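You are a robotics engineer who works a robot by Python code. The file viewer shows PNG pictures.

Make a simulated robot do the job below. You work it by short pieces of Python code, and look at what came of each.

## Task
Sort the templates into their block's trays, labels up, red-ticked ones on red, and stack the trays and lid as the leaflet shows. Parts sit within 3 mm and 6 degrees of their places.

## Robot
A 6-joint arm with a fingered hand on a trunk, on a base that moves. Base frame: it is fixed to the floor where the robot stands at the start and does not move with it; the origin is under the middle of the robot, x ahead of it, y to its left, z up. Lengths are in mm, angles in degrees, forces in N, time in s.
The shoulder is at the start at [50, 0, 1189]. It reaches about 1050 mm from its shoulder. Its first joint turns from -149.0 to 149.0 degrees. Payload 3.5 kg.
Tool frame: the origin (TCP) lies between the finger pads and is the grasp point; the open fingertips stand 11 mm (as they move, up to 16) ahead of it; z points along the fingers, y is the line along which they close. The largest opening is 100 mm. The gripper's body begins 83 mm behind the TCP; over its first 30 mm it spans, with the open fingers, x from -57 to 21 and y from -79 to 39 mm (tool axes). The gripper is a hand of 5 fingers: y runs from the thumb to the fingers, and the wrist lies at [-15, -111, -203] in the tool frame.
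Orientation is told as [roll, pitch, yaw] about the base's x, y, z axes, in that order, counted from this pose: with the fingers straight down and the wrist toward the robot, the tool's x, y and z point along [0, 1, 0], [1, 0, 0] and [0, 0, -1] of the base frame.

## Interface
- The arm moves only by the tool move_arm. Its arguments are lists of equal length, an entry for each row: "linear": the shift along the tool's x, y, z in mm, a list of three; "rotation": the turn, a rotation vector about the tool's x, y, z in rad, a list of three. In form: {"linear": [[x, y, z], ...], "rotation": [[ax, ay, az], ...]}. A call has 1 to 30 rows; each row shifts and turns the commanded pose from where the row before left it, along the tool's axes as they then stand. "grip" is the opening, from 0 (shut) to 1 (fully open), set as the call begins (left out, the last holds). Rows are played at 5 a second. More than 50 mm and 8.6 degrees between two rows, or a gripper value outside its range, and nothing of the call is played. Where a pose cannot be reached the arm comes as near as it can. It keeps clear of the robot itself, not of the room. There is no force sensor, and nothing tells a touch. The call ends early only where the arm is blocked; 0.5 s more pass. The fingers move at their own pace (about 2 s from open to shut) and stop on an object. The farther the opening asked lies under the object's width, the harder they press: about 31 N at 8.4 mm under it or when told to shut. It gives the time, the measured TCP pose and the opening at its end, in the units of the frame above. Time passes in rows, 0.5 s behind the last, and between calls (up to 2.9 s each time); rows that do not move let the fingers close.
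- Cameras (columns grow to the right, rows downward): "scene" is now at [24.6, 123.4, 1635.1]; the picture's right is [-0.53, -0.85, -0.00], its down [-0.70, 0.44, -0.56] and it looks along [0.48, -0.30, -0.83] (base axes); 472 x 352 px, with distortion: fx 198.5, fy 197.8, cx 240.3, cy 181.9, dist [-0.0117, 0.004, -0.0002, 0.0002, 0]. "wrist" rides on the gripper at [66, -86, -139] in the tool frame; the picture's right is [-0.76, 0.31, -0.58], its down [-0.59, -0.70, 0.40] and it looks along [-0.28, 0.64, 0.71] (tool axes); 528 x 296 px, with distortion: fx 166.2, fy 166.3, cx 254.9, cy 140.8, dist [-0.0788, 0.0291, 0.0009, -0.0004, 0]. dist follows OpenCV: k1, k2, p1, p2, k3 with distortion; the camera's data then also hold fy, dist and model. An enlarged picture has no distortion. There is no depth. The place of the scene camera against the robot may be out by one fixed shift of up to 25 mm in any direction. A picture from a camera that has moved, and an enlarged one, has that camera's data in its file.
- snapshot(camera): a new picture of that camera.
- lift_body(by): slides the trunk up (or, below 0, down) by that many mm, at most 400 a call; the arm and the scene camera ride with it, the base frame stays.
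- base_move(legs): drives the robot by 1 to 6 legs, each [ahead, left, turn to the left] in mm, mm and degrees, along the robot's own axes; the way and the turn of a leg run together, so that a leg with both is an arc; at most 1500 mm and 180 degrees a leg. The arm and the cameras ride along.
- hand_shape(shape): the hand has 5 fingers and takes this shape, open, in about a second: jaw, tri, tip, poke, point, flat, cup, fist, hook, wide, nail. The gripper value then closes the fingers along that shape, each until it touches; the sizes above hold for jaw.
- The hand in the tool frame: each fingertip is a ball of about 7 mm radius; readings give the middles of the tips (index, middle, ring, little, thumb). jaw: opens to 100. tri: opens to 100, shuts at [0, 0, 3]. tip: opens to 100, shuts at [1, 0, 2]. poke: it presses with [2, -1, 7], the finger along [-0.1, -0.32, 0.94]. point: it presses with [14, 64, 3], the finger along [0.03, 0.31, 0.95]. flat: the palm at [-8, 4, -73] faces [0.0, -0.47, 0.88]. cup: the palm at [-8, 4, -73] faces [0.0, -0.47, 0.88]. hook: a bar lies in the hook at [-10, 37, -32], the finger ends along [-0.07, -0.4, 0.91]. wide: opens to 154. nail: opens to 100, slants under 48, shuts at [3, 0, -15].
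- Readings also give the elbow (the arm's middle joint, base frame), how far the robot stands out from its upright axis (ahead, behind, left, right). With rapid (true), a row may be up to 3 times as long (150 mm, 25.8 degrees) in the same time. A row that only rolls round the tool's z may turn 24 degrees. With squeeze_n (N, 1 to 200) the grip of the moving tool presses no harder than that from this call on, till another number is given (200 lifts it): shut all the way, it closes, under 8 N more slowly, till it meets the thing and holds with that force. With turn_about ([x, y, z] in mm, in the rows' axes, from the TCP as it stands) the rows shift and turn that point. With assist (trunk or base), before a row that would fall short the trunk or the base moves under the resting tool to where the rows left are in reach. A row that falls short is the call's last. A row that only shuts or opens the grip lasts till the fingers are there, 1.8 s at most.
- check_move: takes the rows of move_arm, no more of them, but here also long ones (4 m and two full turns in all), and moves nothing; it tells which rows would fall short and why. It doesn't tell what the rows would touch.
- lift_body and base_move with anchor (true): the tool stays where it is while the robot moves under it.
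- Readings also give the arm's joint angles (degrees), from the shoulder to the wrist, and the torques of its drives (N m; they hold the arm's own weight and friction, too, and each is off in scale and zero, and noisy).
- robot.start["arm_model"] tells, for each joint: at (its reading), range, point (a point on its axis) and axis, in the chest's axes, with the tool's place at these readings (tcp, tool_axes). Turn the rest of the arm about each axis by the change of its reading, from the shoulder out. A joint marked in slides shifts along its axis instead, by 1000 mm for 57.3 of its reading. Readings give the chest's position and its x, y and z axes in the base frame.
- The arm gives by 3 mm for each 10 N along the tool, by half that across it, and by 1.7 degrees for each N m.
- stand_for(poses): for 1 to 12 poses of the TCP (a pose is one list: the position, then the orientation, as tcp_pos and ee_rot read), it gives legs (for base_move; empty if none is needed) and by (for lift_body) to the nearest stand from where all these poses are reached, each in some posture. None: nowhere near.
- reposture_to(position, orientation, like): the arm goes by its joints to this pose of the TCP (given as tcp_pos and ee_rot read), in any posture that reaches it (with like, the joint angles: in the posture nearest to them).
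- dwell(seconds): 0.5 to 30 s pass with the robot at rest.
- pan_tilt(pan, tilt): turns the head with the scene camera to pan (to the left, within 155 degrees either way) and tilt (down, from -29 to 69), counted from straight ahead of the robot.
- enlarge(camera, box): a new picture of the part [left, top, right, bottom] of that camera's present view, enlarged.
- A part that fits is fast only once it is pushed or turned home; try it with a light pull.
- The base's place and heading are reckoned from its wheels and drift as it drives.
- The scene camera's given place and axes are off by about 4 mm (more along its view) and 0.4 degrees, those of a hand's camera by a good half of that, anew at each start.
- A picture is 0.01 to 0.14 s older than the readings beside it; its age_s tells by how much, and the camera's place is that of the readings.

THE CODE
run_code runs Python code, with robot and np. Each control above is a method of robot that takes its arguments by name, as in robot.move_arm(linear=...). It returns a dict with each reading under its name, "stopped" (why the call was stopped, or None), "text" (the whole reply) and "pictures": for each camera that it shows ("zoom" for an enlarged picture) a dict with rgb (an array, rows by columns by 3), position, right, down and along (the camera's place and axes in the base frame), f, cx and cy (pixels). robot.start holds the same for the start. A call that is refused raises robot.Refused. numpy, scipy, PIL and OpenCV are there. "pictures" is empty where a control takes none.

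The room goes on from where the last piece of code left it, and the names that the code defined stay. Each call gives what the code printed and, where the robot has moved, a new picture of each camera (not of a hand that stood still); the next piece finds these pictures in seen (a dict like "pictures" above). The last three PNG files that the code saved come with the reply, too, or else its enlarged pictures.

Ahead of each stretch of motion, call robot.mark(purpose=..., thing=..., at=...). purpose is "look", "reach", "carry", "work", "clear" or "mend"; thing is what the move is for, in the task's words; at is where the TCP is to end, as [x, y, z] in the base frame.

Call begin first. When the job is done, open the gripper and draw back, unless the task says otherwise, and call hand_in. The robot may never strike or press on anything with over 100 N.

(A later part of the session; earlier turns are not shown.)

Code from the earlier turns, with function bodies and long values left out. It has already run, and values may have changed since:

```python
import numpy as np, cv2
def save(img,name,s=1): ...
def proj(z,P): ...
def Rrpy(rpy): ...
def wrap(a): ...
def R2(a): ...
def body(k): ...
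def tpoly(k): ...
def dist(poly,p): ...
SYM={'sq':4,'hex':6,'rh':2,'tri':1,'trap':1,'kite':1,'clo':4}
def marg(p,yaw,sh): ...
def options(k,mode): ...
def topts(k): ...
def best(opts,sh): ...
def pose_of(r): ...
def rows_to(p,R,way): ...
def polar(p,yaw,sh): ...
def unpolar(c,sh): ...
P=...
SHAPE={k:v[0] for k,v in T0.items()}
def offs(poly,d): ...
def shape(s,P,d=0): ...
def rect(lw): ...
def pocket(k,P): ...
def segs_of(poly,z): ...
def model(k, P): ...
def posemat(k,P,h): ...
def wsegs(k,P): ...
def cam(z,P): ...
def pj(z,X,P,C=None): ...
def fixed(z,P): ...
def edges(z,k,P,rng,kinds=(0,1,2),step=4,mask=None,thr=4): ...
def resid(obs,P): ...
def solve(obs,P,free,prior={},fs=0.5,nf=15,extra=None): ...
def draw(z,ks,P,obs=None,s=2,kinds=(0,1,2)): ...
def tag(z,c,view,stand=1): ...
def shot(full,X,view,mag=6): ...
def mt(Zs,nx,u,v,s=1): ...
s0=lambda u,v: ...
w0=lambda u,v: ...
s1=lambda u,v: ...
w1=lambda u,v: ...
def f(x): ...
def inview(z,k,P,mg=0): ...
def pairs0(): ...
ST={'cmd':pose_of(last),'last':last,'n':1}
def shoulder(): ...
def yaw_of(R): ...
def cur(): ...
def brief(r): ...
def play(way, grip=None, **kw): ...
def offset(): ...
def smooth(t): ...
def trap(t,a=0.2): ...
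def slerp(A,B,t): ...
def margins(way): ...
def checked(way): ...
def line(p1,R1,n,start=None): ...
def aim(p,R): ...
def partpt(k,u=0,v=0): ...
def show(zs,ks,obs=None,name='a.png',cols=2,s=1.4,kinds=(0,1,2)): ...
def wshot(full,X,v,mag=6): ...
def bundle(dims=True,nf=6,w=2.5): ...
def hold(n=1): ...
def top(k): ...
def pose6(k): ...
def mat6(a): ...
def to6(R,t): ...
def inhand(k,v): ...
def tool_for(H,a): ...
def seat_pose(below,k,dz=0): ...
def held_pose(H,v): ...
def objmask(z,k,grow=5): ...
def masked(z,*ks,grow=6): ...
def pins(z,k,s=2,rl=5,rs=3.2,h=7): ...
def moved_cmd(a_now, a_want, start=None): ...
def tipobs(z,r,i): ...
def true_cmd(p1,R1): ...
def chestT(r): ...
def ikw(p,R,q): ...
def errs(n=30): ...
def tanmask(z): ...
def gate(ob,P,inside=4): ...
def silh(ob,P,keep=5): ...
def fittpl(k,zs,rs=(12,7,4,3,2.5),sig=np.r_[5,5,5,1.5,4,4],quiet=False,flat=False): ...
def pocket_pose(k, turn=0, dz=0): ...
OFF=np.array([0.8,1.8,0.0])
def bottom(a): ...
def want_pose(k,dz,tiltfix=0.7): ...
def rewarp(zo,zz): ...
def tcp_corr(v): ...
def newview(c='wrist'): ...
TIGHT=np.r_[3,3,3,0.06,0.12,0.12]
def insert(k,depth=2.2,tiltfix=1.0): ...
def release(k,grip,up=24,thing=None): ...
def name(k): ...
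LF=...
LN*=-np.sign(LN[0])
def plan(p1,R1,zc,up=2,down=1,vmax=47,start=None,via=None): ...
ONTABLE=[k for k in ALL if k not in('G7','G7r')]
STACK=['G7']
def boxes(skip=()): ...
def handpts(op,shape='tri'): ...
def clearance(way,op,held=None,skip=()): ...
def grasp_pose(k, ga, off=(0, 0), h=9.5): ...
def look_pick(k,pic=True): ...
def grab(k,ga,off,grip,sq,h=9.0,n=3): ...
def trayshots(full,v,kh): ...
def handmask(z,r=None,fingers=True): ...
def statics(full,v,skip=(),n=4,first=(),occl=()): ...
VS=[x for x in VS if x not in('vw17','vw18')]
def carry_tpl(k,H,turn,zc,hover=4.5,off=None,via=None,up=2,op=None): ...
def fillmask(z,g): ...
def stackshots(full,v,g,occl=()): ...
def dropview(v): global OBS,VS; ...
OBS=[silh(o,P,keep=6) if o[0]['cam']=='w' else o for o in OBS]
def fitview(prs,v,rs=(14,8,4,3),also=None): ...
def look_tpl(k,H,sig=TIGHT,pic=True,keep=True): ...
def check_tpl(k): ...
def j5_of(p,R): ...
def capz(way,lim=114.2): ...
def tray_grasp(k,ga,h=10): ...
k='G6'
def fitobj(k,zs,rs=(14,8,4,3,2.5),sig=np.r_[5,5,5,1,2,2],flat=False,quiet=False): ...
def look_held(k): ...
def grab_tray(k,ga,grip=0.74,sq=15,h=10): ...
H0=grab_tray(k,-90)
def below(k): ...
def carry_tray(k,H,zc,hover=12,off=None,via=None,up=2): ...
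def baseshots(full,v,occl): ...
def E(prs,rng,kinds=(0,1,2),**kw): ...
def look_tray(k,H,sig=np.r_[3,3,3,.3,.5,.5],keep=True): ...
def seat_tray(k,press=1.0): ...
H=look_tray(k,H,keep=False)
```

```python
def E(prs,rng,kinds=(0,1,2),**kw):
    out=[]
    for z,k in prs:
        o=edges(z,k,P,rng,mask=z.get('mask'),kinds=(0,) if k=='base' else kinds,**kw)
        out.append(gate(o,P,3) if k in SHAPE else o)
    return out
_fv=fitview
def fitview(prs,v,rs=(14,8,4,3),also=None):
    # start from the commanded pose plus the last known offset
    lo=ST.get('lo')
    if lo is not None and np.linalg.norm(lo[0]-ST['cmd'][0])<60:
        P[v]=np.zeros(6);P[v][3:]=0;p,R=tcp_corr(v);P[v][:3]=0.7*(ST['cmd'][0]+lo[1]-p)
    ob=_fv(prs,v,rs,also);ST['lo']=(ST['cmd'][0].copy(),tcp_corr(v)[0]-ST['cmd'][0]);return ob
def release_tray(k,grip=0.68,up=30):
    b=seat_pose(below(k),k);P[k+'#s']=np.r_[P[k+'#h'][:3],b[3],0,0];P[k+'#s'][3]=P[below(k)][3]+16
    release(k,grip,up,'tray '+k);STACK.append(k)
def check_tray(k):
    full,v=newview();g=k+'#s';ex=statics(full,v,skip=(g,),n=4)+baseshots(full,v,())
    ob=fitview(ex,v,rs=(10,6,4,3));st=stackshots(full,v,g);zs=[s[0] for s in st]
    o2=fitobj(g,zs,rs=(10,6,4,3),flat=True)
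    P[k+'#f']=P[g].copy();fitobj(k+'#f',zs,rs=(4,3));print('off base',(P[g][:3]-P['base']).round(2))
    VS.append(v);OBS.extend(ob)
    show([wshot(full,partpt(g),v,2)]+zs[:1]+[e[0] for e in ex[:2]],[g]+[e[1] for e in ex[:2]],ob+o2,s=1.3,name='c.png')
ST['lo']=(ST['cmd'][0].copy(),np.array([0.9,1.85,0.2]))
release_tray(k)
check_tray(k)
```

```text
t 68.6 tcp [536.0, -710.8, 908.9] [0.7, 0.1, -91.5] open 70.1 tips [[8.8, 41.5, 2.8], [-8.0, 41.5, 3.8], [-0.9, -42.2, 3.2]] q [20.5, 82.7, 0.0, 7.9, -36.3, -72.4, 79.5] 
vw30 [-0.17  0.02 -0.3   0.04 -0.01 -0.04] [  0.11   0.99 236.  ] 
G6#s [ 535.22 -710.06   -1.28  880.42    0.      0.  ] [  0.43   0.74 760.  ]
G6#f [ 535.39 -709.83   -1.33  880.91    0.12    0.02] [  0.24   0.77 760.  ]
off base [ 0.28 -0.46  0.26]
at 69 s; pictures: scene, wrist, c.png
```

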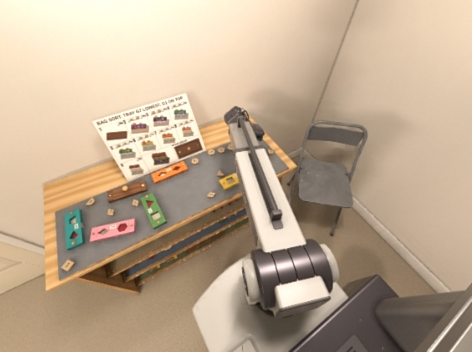

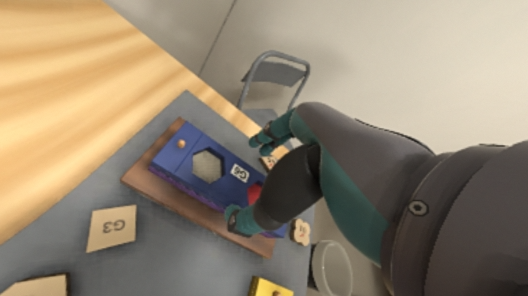

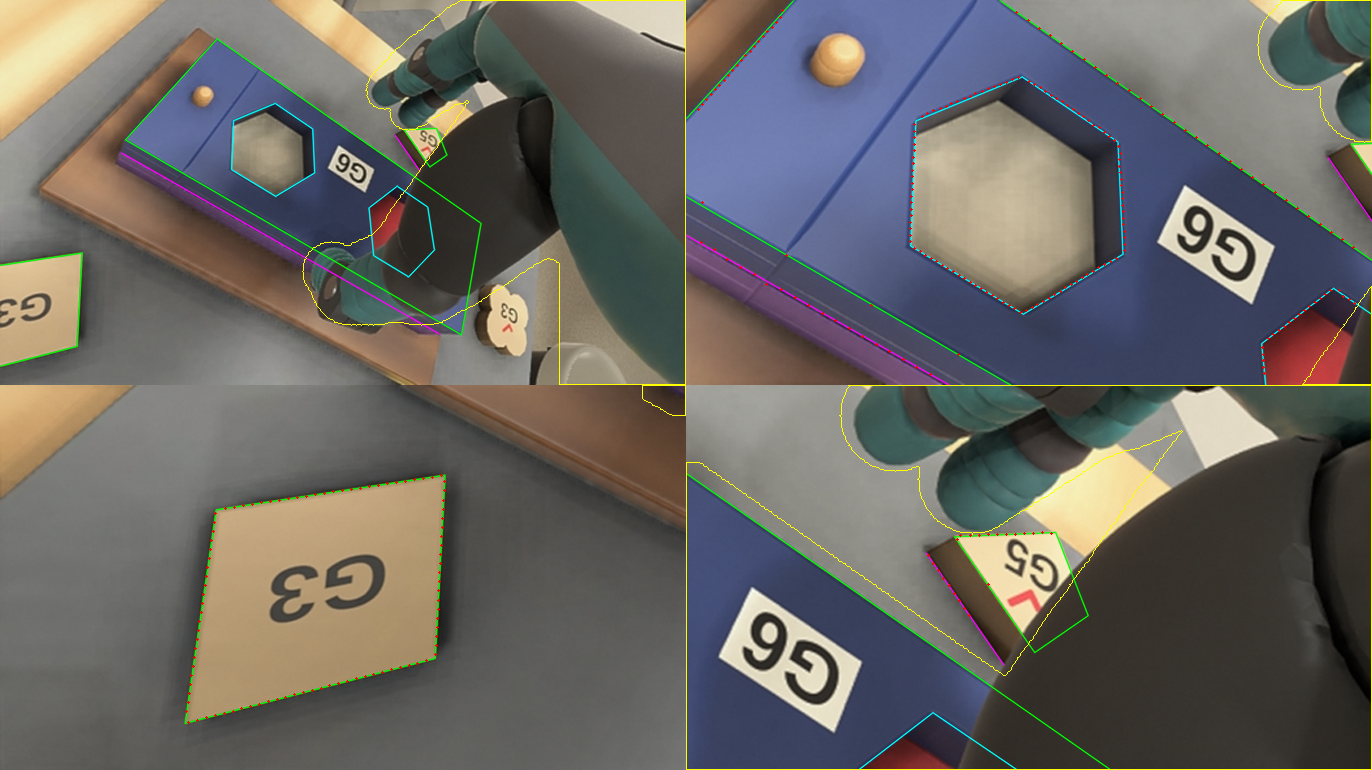

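```python
def edgeres(obs):
    d={}
    for o,r in zip(obs,resid(obs,P)):
        for i,x in zip(o[2],r): d.setdefault((o[1],int(i)),[]).append(x*170/o[0]['f'])
    print({k:(round(float(np.median(x)),2),len(x)) for k,x in sorted(d.items())})
full,v=newview();ex=statics(full,v,skip=('G6#s',),n=4)+baseshots(full,v,());fitview(ex,v,rs=(6,4,3))
st=stackshots(full,v,'G6#s');edgeres(E(st,3));print(P['hex'],P['cl'])
edgeres([o for o in OBS if o[1]=='G6' and o[0]['cam']=='w'])
edgeres([o for o in OBS if o[1] in('G1r','G6r','G6w') and o[0]['cam']=='w'])
z=wshot(full,partpt('G6#s',37),v,6);save(draw(z,['G6#s'],P,E([(z,'G6#s')],3),s=2.5),'a.png')
```

```text
vw31 [-0.17  0.02 -0.3   0.04 -0.01 -0.04] [  0.12   0.99 236.  ] 
{('G6#s', 0): (0.05, 100), ('G6#s', 1): (0.29, 19), ('G6#s', 2): (0.0, 121), ('G6#s', 3): (0.17, 78), ('G6#s', 4): (0.1, 90), ('G6#s', 8): (-0.06, 52), ('G6#s', 12): (-0.1, 20), ('G6#s', 13): (-0.07, 71), ('G6#s', 14): (0.13, 66), ('G6#s', 15): (0.03, 77), ('G6#s', 16): (-0.08, 98), ('G6#s', 17): (0.33, 70), ('G6#s', 18): (0.18, 54), ('G6#s', 19): (0.35, 54)}
[20.04026637] [0.97246986]
{('G6', 0): (-0.38, 108), ('G6', 1): (0.29, 6), ('G6', 2): (-0.08, 63), ('G6', 3): (0.07, 23), ('G6', 4): (0.04, 53), ('G6', 6): (-0.06, 11), ('G6', 8): (-0.01, 17), ('G6', 12): (0.23, 3), ('G6', 13): (-0.02, 22), ('G6', 14): (-0.0, 22), ('G6', 15): (0.09, 30), ('G6', 16): (-0.01, 35), ('G6', 17): (0.23, 25), ('G6', 18): (-0.03, 17), ('G6', 19): (0.05, 15)}
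{('G1r', 0): (-0.01, 19), ('G1r', 1): (0.0, 26), ('G1r', 2): (-0.02, 22), ('G1r', 3): (-0.03, 3), ('G1r', 4): (-0.03, 5), ('G1r', 5): (-0.01, 3), ('G1r', 9): (0.01, 20), ('G1r', 10): (-0.01, 28), ('G1r', 11): (0.01, 21), ('G6r', 0): (0.01, 3), ('G6r', 1): (0.02, 5), ('G6r', 2): (0.0, 3), ('G6r', 3): (-0.03, 1), ('G6r', 4): (-0.0, 1), ('G6r', 9): (-0.01, 3), ('G6r', 10): (0.03, 5), ('G6r', 11): (0.04, 3), ('G6w', 0): (-0.08, 3), ('G6w', 1): (0.1, 5), ('G6w', 2): (-0.02, 3), ('G6w', 3): (-0.05, 1), ('G6w', 4): (-0.0, 1), ('G6w', 9): (-0.04, 3), ('G6w', 10): (0.02, 5), ('G6w', 11): (0.05, 3)}
at 69 s; pictures: a.png
```

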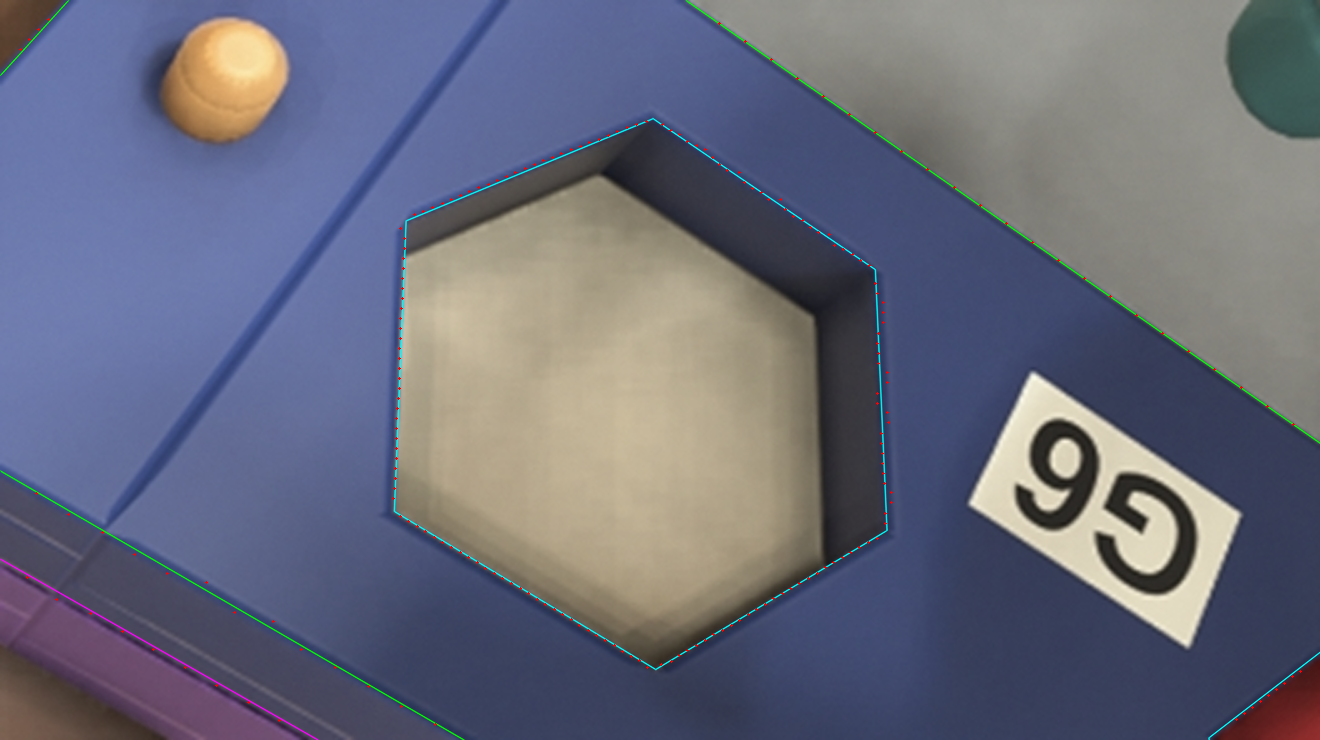

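```python
def minclear(p,R,op,skip=(),B=None):
    X,r=handpts(op);W=X@R.T+p;m=(99,'')
    d=((W-LF[0])@LN-r)[(W[:,1]<LF[0][1]+40)&(W[:,1]>LF[1][1]-40)]
    if len(d): m=min(m,(d.min(),'leaflet'))
    for kk,poly,zt in B or boxes(skip):
        if kk in skip: continue
        for w,rr in zip(W,r):
            if w[2]-rr>zt+30: continue
            m=min(m,(np.hypot(max(dist(poly,w),0),max(w[2]-zt,0))-rr,kk))
    return round(float(m[0]),1),m[1]
def evalopts(k,grips,op,y0=None):
    y0=yaw_of(ST['cmd'][1]) if y0 is None else y0;sh=shoulder();n=SYM[SHAPE[k]]
    for ga,off in grips:
        p,R=grasp_pose(k,ga,off,9);Ro,t=mat6(pose6(k));Hh=(R.T@Ro,R.T@(t-p));m1,r1=marg(p,yaw_of(R),sh);c1=minclear(p,R,op,(k,))
        if m1<3 or c1[0]<-1: print('  x',ga,round(yaw_of(R)),round(m1),c1);continue
        o=[]
        for j in range(n):
            tn=wrap(360*j/n);q,Q=tool_for(Hh,pocket_pose(k,tn,-2));m2,r2=marg(q,yaw_of(Q),sh);c2=minclear(q,Q,op,(k,)+tuple(g+'#s' for g in STACK))
            if m2>3: o.append('turn %d yaw %d clr %s'%(tn,round(yaw_of(Q)),c2[0]))
        print(k,'ga',ga,'yaw',round(yaw_of(R)),'rel',round(r1),'m',round(m1),c1,'|','; '.join(o))
evalopts('G6r',[(30+60*i,(0,0)) for i in range(6)],44)
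evalopts('G6w',[(30+60*i,(0,0)) for i in range(6)],44)
```

```text
x 30 -72 164 (-2.4, 'G3w')
G6r ga 90 yaw -12 rel 6 m 129 (28.7, 'G6w') | turn 0 yaw 89 clr 41.4; turn 120 yaw -151 clr 25.5; turn -180 yaw -91 clr 42.3; turn -120 yaw -31 clr 26.7; turn -60 yaw 29 clr 27.2
  x 150 48 123 (-3.6, 'G6w')
G6r ga 210 yaw 108 rel 130 m 21 (0.6, 'G6w') | turn 0 yaw -151 clr 25.5; turn 60 yaw -91 clr 42.3; turn 120 yaw -31 clr 26.7; turn -180 yaw 29 clr 27.2; turn -120 yaw 89 clr 41.4
  x 270 168 -23 (31.8, 'G6w')
G6r ga 330 yaw -132 rel -124 m 56 (0.7, 'G3w') | turn 0 yaw -31 clr 26.7; turn 60 yaw 29 clr 27.2; turn 120 yaw 89 clr 41.4; turn -120 yaw -151 clr 25.5; turn -60 yaw -91 clr 42.3
G6w ga 30 yaw -56 rel -52 m 154 (8.3, 'G6r') | turn 0 yaw 29 clr 25.6; turn 60 yaw 89 clr 43.1; turn -180 yaw -151 clr 27.6; turn -120 yaw -91 clr 43.3; turn -60 yaw -31 clr 25.7
G6w ga 90 yaw 4 rel 19 m 138 (3.2, 'leaflet') | turn 0 yaw 89 clr 43.1; turn 120 yaw -151 clr 27.6; turn -180 yaw -91 clr 43.3; turn -120 yaw -31 clr 25.7; turn -60 yaw 29 clr 25.6
G6w ga 150 yaw 64 rel 84 m 101 (-0.3, 'G6r') | turn 60 yaw -151 clr 27.6; turn 120 yaw -91 clr 43.3; turn -180 yaw -31 clr 25.7; turn -120 yaw 29 clr 25.6; turn -60 yaw 89 clr 43.1
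G6w ga 210 yaw 124 rel 139 m 6 (16.7, 'G6r') | turn 0 yaw -151 clr 27.6; turn 60 yaw -91 clr 43.3; turn 120 yaw -31 clr 25.7; turn -180 yaw 29 clr 25.6; turn -120 yaw 89 clr 43.1
  x 270 -176 -9 (-2.0, 'leaflet')
  x 330 -116 73 (-3.6, 'G6r')
at 69 s; pictures: none, as the robot has not moved
```

```python
def evalopts(k,grips,op,y0=None):
    sh=shoulder();n=SYM[SHAPE[k]];B=boxes((k,))
    for ga,off in grips:
        p,R=grasp_pose(k,ga,off,9);Ro,t=mat6(pose6(k));Hh=(R.T@Ro,R.T@(t-p));m1,r1=marg(p,yaw_of(R),sh);c1=minclear(p,R,op,B=B)
        if m1<3 or c1[0]<-1: print('  x',ga,round(yaw_of(R)),round(m1),c1);continue
        o=[]
        for j in range(n):
            tn=wrap(360*j/n);q,Q=tool_for(Hh,pocket_pose(k,tn,-2));m2,r2=marg(q,yaw_of(Q),sh);c2=minclear(q,Q,op,tuple(g+'#s' for g in STACK),B)
            if m2>3: o.append('turn %d yaw %d clr %s'%(tn,round(yaw_of(Q)),c2[0]))
        print(k,'ga',ga,'yaw',round(yaw_of(R)),'rel',round(r1),'m',round(m1),c1,'|','; '.join(o))
evalopts('G6r',[(90,(0,0))],44)
def reach_tpl(k,ga,off,grip,zc=None,hover=22,h=9,via=None,up=0):
    tgt,Rg=grasp_pose(k,ga,off,h)
    way=checked(capz(plan(tgt+[0,0,hover]-OFF,Rg,zc=zc or ST['cmd'][0][2]+3,up=up,down=1,via=via)))
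    cl=clearance(way,max(grip*100,ST['last']['opening']));assert min(c[0] for c in cl)>6
    robot.mark(purpose='reach',thing=name(k),at=tgt.round(1).tolist())
    play(way,grip=grip);look_pick(k)
k='G6r';reach_tpl(k,90,(0,0),0.44)
```

```text
G6r ga 90 yaw -12 rel 6 m 129 (28.7, 'G6w') | turn 0 yaw 89 clr 29.6; turn 120 yaw -151 clr -3.2; turn -180 yaw -91 clr 29.6; turn -120 yaw -31 clr 4.5; turn -60 yaw 29 clr 4.6
rows 13 reach 581..613 j5 71.2 rel 69 | every row is in reach
clear 20G6#s 18G6#s 18G6#s 18G6#s 18G6#spin 18G6#s 20G6#s . . . . . 25G6r
t 71.5 tcp [624.6, -575.0, 864.6] [0.0, -0.1, -11.2] open 44.3 tips [[8.8, 29.1, 4.1], [-9.7, 28.8, 3.8], [0.4, -29.4, 2.5]] q [17.8, 78.4, 0.0, 7.2, 5.8, -41.8, -9.5] 
vw32 [ 0.81 -0.23 -1.16 -0.03 -0.01 -0.05] [  0.13   0.92 227.  ] 
G6r [ 622.87 -573.25 -101.51] moved [-0.01  0.05  0.02] tcp-cmd [-0.2   0.94 -0.19]
at 71 s; pictures: scene, wrist, a.png
```

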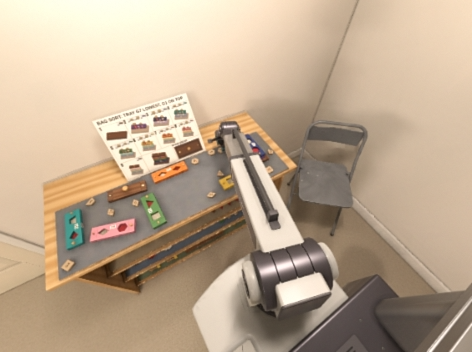

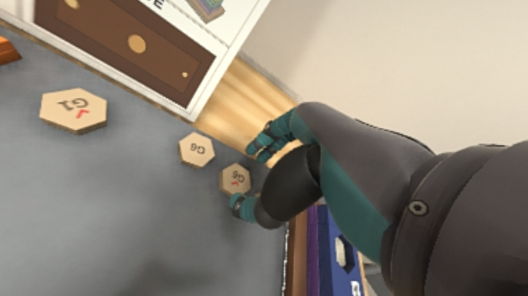

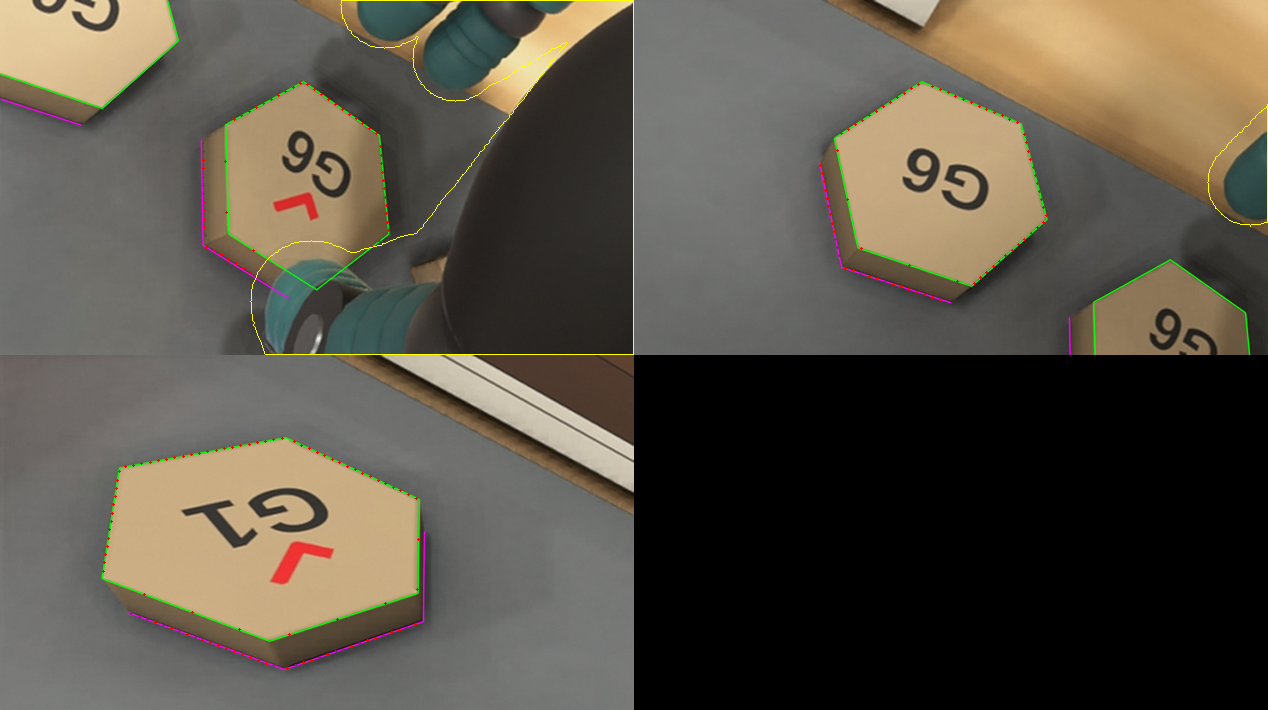

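```python
H0=grab(k,90,(0,0),0.44,6)
```

```text
t 72.4 tcp [627.3, -574.3, 842.9] [0.1, -0.1, -11.3] open 44.3 tips [[8.8, 29.1, 4.1], [-9.7, 28.8, 3.8], [0.4, -29.4, 2.5]] q [17.7, 76.4, 0.0, 7.6, 5.9, -39.8, -9.4] 
vw33 [ 0.34  0.5  -0.58  0.02 -0.   -0.03] [  0.13   1.   150.  ] 
grasp err [ 0.76  0.18 -0.45]
t 73.9 tcp [627.3, -574.1, 843.2] [0.1, -0.1, -11.3] open 33.3 tips [[9.0, 21.8, 4.7], [-9.4, 21.7, 3.0], [-0.2, -24.0, 1.8]] q [17.6, 76.4, 0.0, 7.5, 5.9, -39.8, -9.4] 
vw34 [ 0.3   0.51 -0.57  0.02 -0.   -0.03] [  0.13   1.   149.  ] 
G6r#h flat [ 625.25 -574.35 -101.06  840.54    0.      0.  ] [  0.43   0.77 116.  ]
in hand [-1.18  0.12  1.54] [-89.68  -0.1    0.04]
G6r#f free [ 625.64 -574.66 -101.36  839.84   -0.05    0.82] [  0.13   0.91 115.  ]
moved [ 2.39 -1.1   0.45  0.    0.    0.  ] tcp [ 625.37 -573.17  842.08]
at 74 s; pictures: scene, wrist, a.png
```

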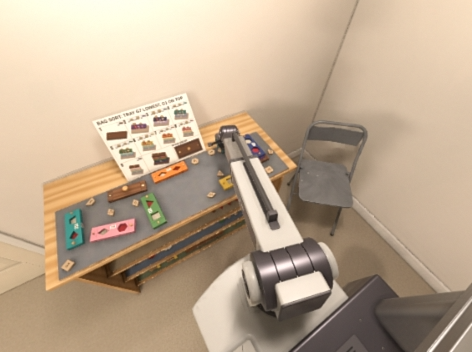

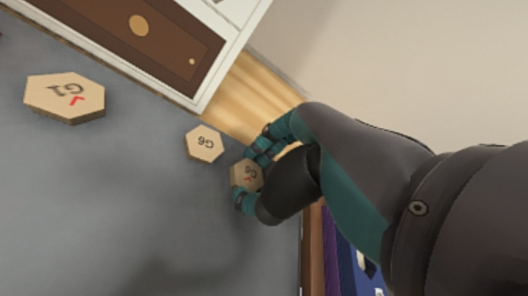

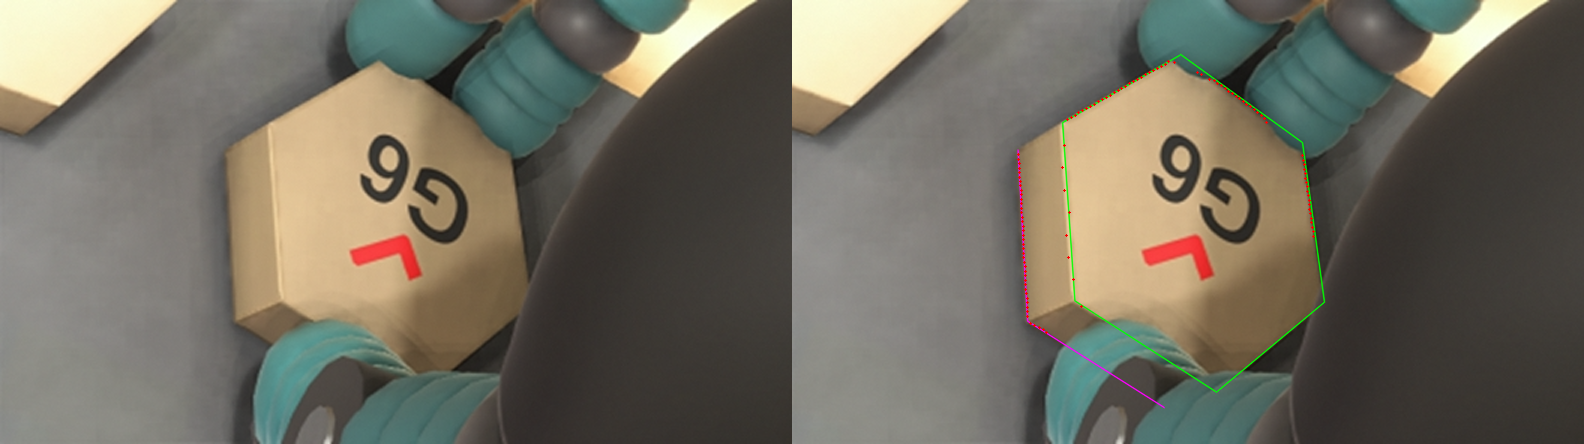

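```python
def look_tpl(k,H,sig=TIGHT,pic=True,keep=True):
    full,v=newview();g=k[:2]+'#s';kh=k+'#h'
    P[kh]=held_pose(H,v)
    z=wshot(full,partpt(kh),v,6);z['tmask']=handmask(z,fingers=False)
    st=stackshots(full,v,g,(kh,));ex=statics(full,v,skip=(g,),n=4,occl=(kh,))
    ob=fitview(st+ex+baseshots(full,v,(kh,)),v,rs=(14,8,4,3),also=g)
    if keep: VS.append(v);OBS.extend([o for o in ob if o[1]!=g])
    P[kh]=held_pose(H,v);o2=fittpl(kh,[z],sig=sig);H2=inhand(kh,v)
    P[k+'#f']=P[kh].copy();fittpl(k+'#f',[z],rs=(4,3),quiet=True);print('free fit diff',(P[k+'#f']-P[kh]).round(2))
    w=pocket_pose(k,ST['turn']);ST['err']=np.r_[bottom(P[kh])-bottom(w),wrap(P[kh][2]-w[2])]
    print('bottom err',ST['err'].round(2),'tilt',P[kh][4:].round(1),'tcp',tcp_corr(v)[0].round(2),'tcp-cmd',(tcp_corr(v)[0]-ST['cmd'][0]).round(2))
    if pic:
        a=cv2.resize(z['rgb'],None,fx=1.5,fy=1.5,interpolation=cv2.INTER_CUBIC);b=draw(z,[kh,g],P,o2,s=1.5)
        c=np.hstack([draw(s[0],[s[1]],P,ob,s=1) for s in (st[:2]+ex+st*3)[:3]]);save(np.vstack([np.hstack([a,b]),c]),'a.png')
    return H2
OFF=np.array([0.8,1.7,0.0])
carry_tpl(k,H0,-120,912,up=3)
H=look_tpl(k,H0)
```

```text
rows 10 reach 533..607 j5 46.4 rel 6 | every row is in reach
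clear 13G3w 16G3w . . . . 23G6#s 17G6#s 8G6#s 4G6#s
yaw -12 -> -32
t 77.1 tcp [499.3, -707.9, 896.2] [0.0, 0.0, -31.3] open 31.6 tips [[9.6, 21.9, 2.7], [-8.1, 21.4, 2.0], [0.4, -24.3, 3.1]] q [31.6, 80.4, 0.0, 3.2, 0.2, -43.4, -0.3] 
vw35 [ 1.07 -0.24 -1.28  0.07 -0.05 -0.07] [  0.18   0.93 798.  ] [ 0.06 -0.08  0.18]
G6r#h free [ 498.58 -708.35 -123.15  895.38   -0.11   -0.01] [  0.31   0.83 122.  ]
in hand [-0.3  -0.83  1.53] [-91.9   -0.11  -0.01]
free fit diff [-0.15  0.2   0.21  0.3  -1.08 -0.47]
bottom err [ 0.28  1.05  4.1  -2.05] tilt [-0.1 -0. ] tcp [ 499.44 -708.52  896.91] tcp-cmd [ 1.48  1.34 -0.41]
at 77 s; pictures: scene, wrist, a.png
```

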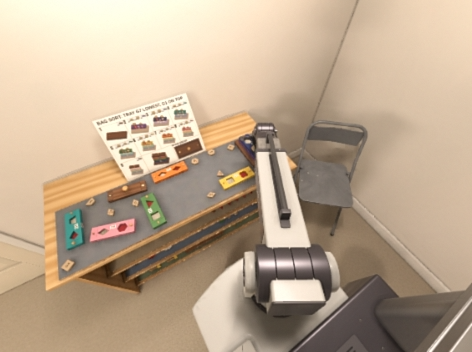

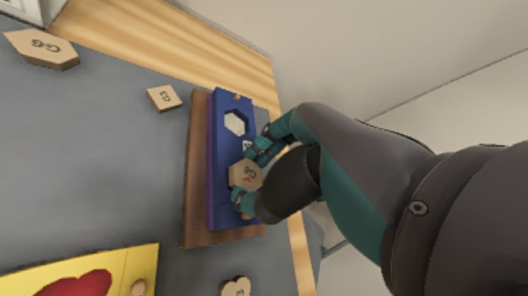

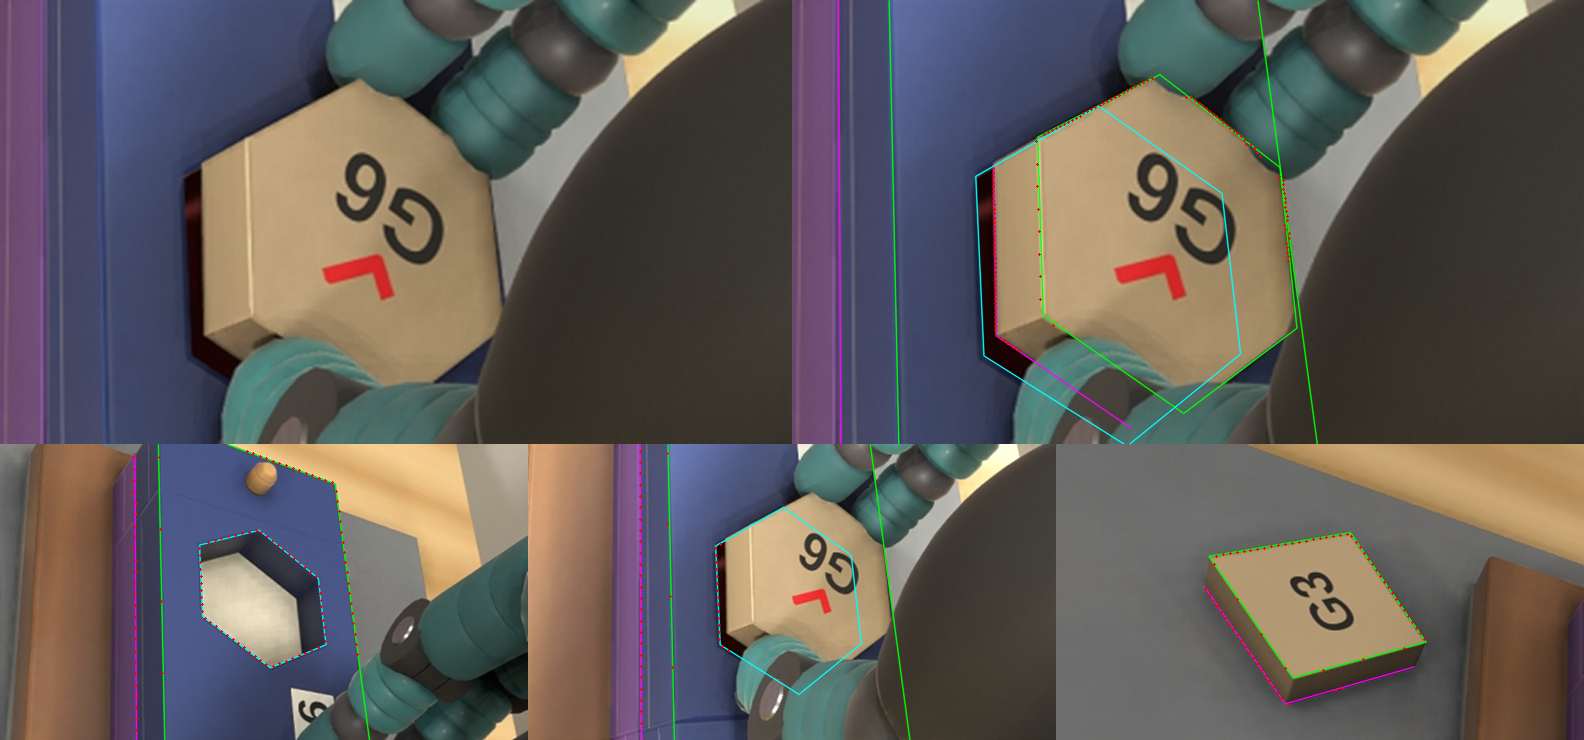

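```python
insert(k,2.2)
H=look_tpl(k,H,keep=False)
```

```text
t 78.4 tcp [498.5, -709.2, 891.8] [0.2, 0.3, -29.6] open 32.2 tips [[9.6, 21.9, 2.7], [-9.1, 22.1, 4.2], [0.4, -24.3, 3.1]] q [32.2, 79.9, 0.0, 3.2, 2.4, -43.2, -3.6] 
vw36 [ 0.77 -0.57  0.55  0.04 -0.09  0.14] [  0.22   0.88 824.  ] [-0.04  0.    0.05]
G6r#h free [ 497.52 -709.31 -121.13  890.26    0.16    0.12] [  0.39   0.79 119.  ]
in hand [-0.6  -0.19  1.55] [-91.64  -0.06   0.05]
free fit diff [ 0.25 -0.39  0.04 -0.65  0.7  -0.29]
bottom err [-0.76  0.17 -1.02 -0.08] tilt [0.2 0.1] tcp [ 497.98 -708.89  891.81] tcp-cmd [0.3  2.02 0.79]
at 78 s; pictures: scene, wrist, a.png
```

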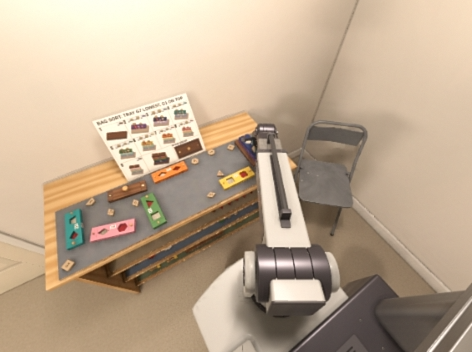

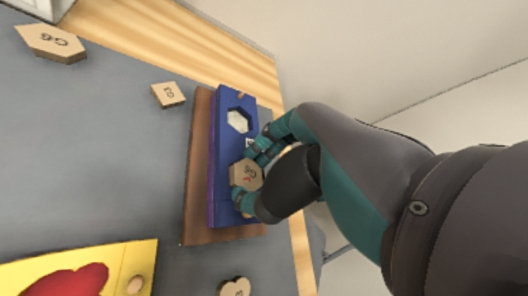

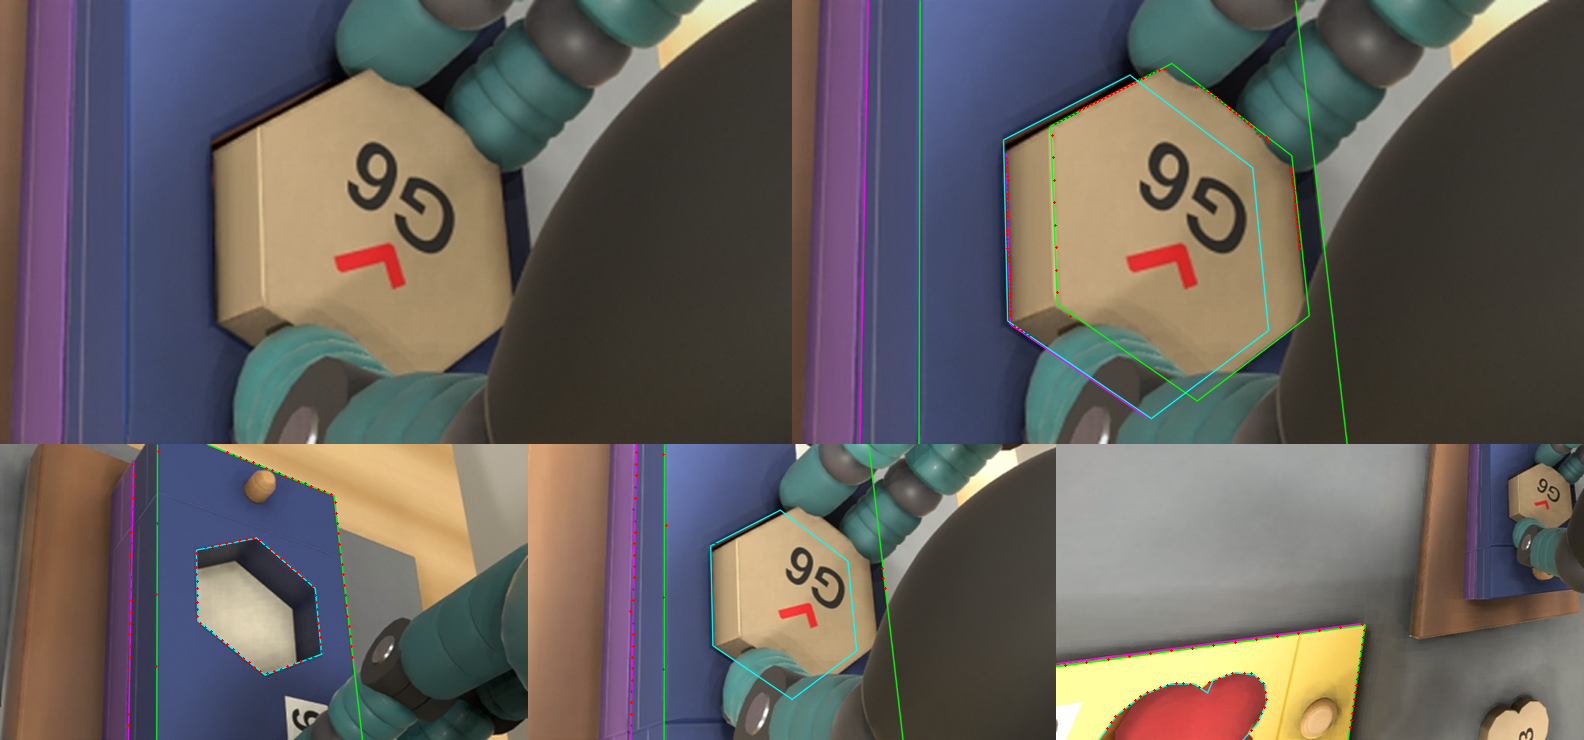

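```python
release(k,0.43)
check_tpl(k)
evalopts('G6w',[(30+60*i,(0,0)) for i in (0,1,5)],44)
```

```text
t 80.3 tcp [498.4, -709.2, 914.1] [0.1, 0.2, -29.6] open 43.0 tips [[8.5, 27.9, 4.3], [-9.1, 27.8, 3.6], [0.3, -29.3, 3.3]] q [32.2, 82.3, 0.0, 3.1, 2.2, -45.6, -3.5] 
vw37 [ 0.9  -0.36  0.21 -0.01 -0.01  0.11] [  0.23   0.9  769.  ] [ 0.   -0.02 -0.06]
G6w ga 30 yaw -56 rel -52 m 154 (9.3, 'leaflet') | turn 0 yaw 29 clr -1.2; turn 60 yaw 89 clr 31.7; turn -180 yaw -151 clr 6.7; turn -120 yaw -91 clr 31.7; turn -60 yaw -31 clr -1.2
G6w ga 90 yaw 4 rel 19 m 138 (3.2, 'leaflet') | turn 0 yaw 89 clr 31.7; turn 120 yaw -151 clr 6.7; turn -180 yaw -91 clr 31.7; turn -120 yaw -31 clr -1.2; turn -60 yaw 29 clr -1.2
G6w ga 330 yaw -116 rel -114 m 72 (2.3, 'leaflet') | turn 0 yaw -31 clr -1.2; turn 60 yaw 29 clr -1.2; turn 120 yaw 89 clr 31.7; turn -120 yaw -151 clr 6.7; turn -60 yaw -91 clr 31.7
at 80 s; pictures: scene, wrist, c.png
```

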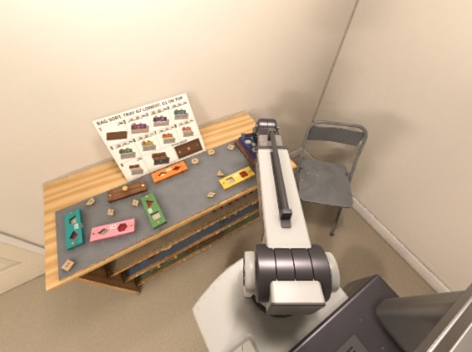

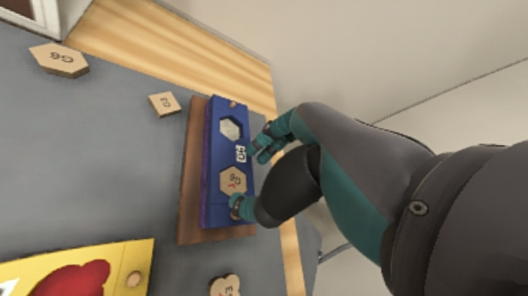

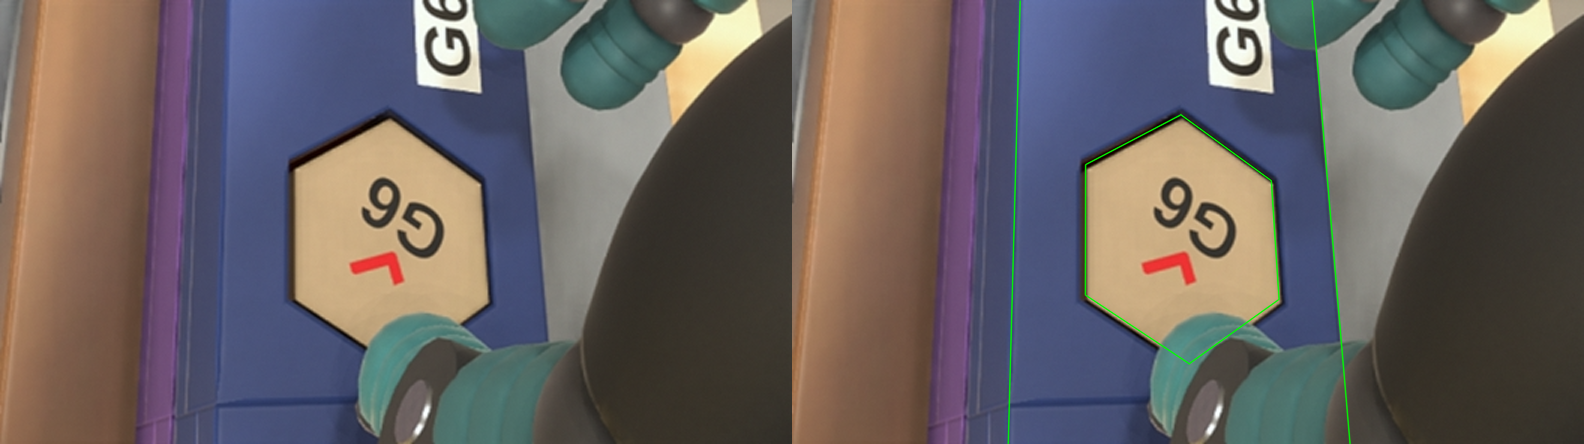

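```python
k='G6w';reach_tpl(k,30,(0,0),0.44)
H0=grab(k,30,(0,0),0.44,6,h=9.7)
```

```text
rows 8 reach 532..629 j5 59.6 rel 51 | every row is in reach
clear 23G6#spin . . . . . . 16G6w
t 82.8 tcp [638.0, -520.9, 865.0] [0.0, 0.4, -56.3] open 43.7 tips [[8.4, 28.5, 4.3], [-8.5, 29.9, 3.8], [-0.3, -29.8, 2.7]] q [4.9, 79.0, 0.0, 8.7, -33.0, -58.8, 63.9] 
vw38 [ 0.21  0.12 -1.2   0.05 -0.   -0.01] [  0.12   0.99 139.  ] 
G6w [ 637.54 -519.97  -86.82] moved [ 0.07 -0.06 -0.44] tcp-cmd [-0.38  1.74  0.31]
t 83.9 tcp [639.8, -521.6, 841.6] [0.3, -0.1, -56.8] open 43.7 tips [[8.4, 28.5, 4.3], [-8.5, 29.9, 3.8], [-0.3, -29.8, 2.7]] q [4.8, 77.0, 0.0, 9.0, -34.4, -57.1, 66.1] 
vw39 [-1.12  0.33 -0.79  0.01  0.03  0.  ] [ 0.1  1.  83. ] 
grasp err [ 0.8  -1.02 -0.21]
t 85.0 tcp [639.6, -521.3, 841.5] [0.3, -0.1, -56.8] open 32.7 tips [[8.4, 23.6, 4.4], [-9.4, 22.4, 4.0], [0.1, -23.1, 3.5]] q [4.8, 77.0, 0.0, 9.0, -34.4, -57.1, 66.1] 
vw40 [-1.1   0.4  -0.75  0.01  0.03  0.  ] [ 0.1  1.  85. ] 
G6w#h flat [ 639.01 -522.94  -86.68  840.54    0.      0.  ] [  0.26   0.8  122.  ]
in hand [-0.47  0.61  2.14] [-29.88  -0.17   0.14]
G6w#f free [ 638.97 -522.52  -86.74  841.1     0.38   -0.38] [  0.14   0.85 122.  ]
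moved [ 1.47 -2.97  0.14  0.    0.    0.  ] tcp [ 639.07 -522.18  842.69]
at 85 s; pictures: scene, wrist, a.png
```

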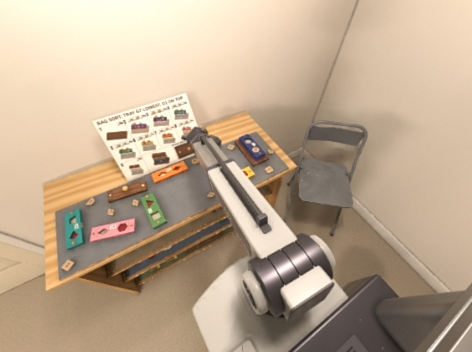

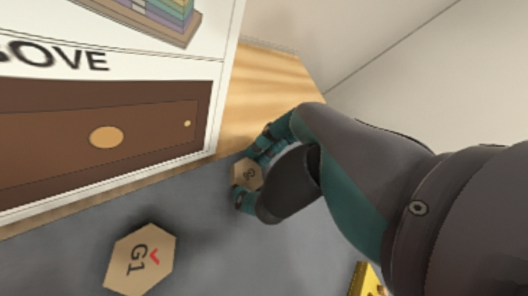

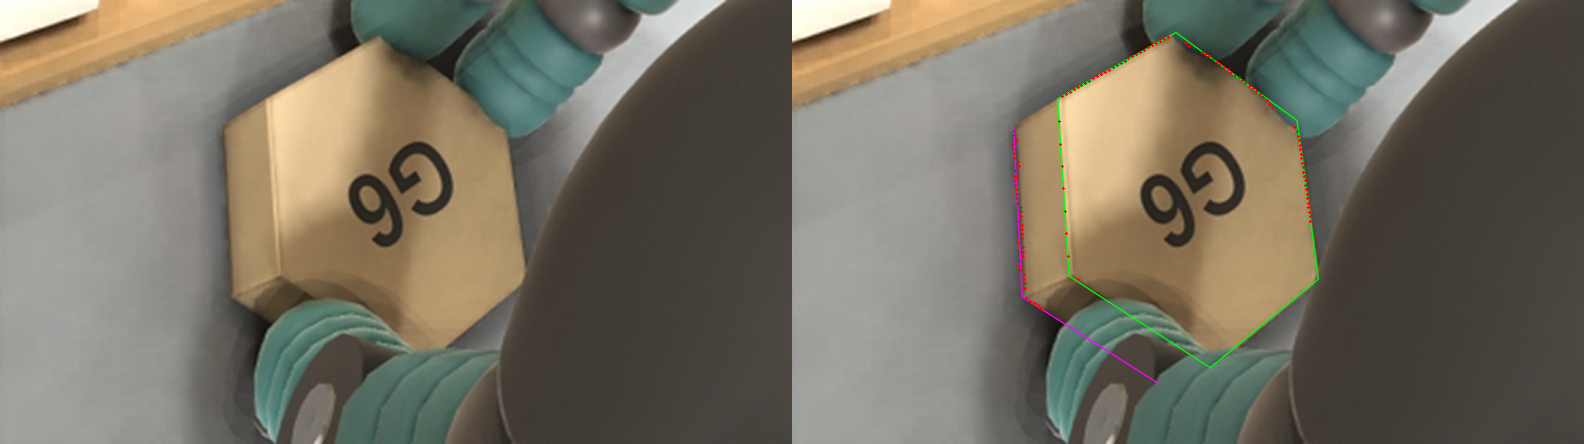

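```python
def grasp_pose(k,ga,off=(0,0),h=9.5):
    a=P[k];Rg=Rrpy([0,0,a[2]+ga]);return np.r_[a[:2]+R2(a[2])@np.array(off,float),P['z0'][0]+h+3.6]+Rg@[0,0.5,0],Rg
carry_tpl(k,H0,-120,914,up=3,hover=4)
H=look_tpl(k,H0)
```

```text
rows 11 reach 622..652 j5 73.1 rel 72 | every row is in reach
clear 14leaflet 22leaflet . . . . . 23G6#s 16G6#spin 8G6#s 4G6#s
yaw -57 -> -91
t 88.2 tcp [573.8, -710.2, 897.7] [0.0, -0.2, -90.9] open 30.1 tips [[9.6, 23.5, 4.6], [-8.1, 23.1, 3.8], [0.1, -23.1, 3.5]] q [19.1, 82.2, 0.0, 10.0, -37.0, -72.9, 80.2] 
vw41 [ 0.94  0.31 -0.02  0.04 -0.01 -0.04] [  0.28   0.87 527.  ] [0.02 0.25 0.14]
G6w#h free [ 573.48 -710.73 -120.7   894.92   -0.04    0.1 ] [  0.32   0.79 113.  ]
in hand [-0.17  0.44  2.15] [-29.8   -0.16   0.19]
free fit diff [ 0.27  0.46 -0.28  0.83  1.79  0.17]
bottom err [ 1.22 -0.21  3.64  0.27] tilt [-0.   0.1] tcp [ 573.65 -710.29  897.06] tcp-cmd [ 1.75  1.68 -0.36]
at 88 s; pictures: scene, wrist, a.png
```

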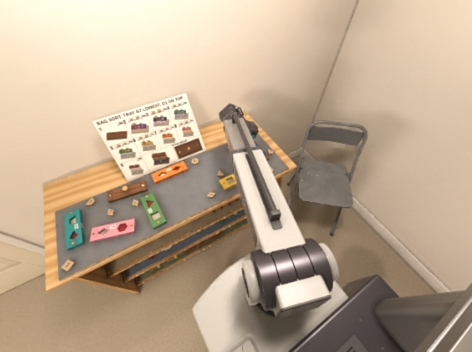

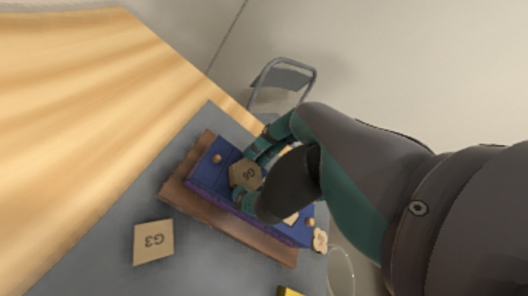

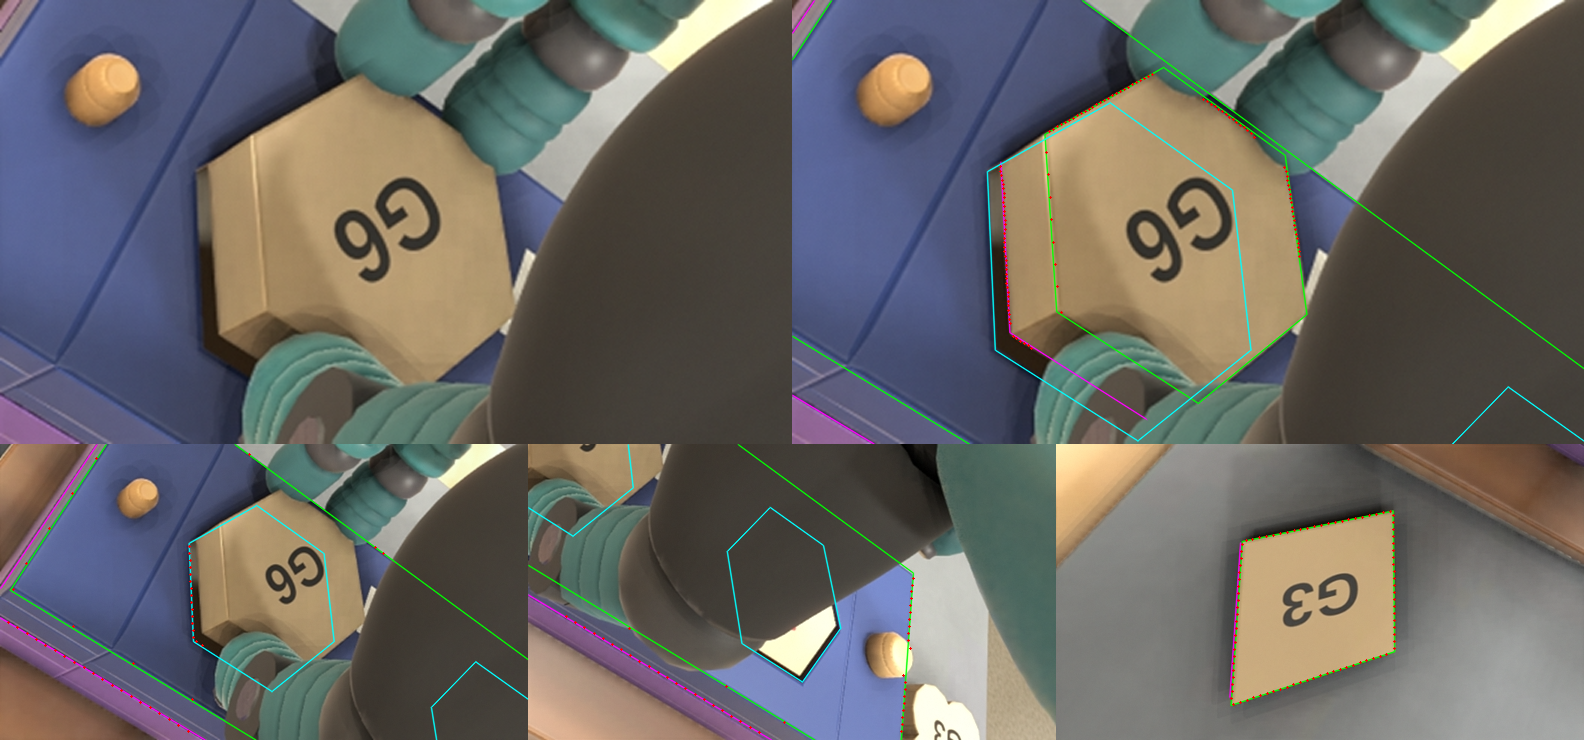

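```python
insert(k,2.8)
H=look_tpl(k,H,keep=False)
```

```text
t 89.3 tcp [571.3, -708.7, 892.2] [0.1, -0.2, -91.4] open 30.2 tips [[9.2, 21.6, 3.7], [-8.1, 23.1, 3.8], [0.1, -23.1, 3.5]] q [19.1, 81.7, 0.0, 10.0, -37.1, -72.8, 81.0] 
vw42 [ 1.08  0.12 -0.74  0.05 -0.04 -0.01] [  0.24   0.86 455.  ] [-0.04  0.01  0.02]
G6w#h free [ 572.06 -710.69 -119.75  889.43   -0.05    0.15] [  0.55   0.68 114.  ]
in hand [-0.31  0.7   2.16] [-28.32  -0.16   0.23]
free fit diff [-0.14 -0.28 -1.28 -0.38  2.16  1.48]
bottom err [-0.17 -0.19 -1.84  1.2 ] tilt [-0.   0.1] tcp [ 572.38 -709.98  891.59] tcp-cmd [1.72 1.79 0.61]
at 89 s; pictures: scene, wrist, a.png
```

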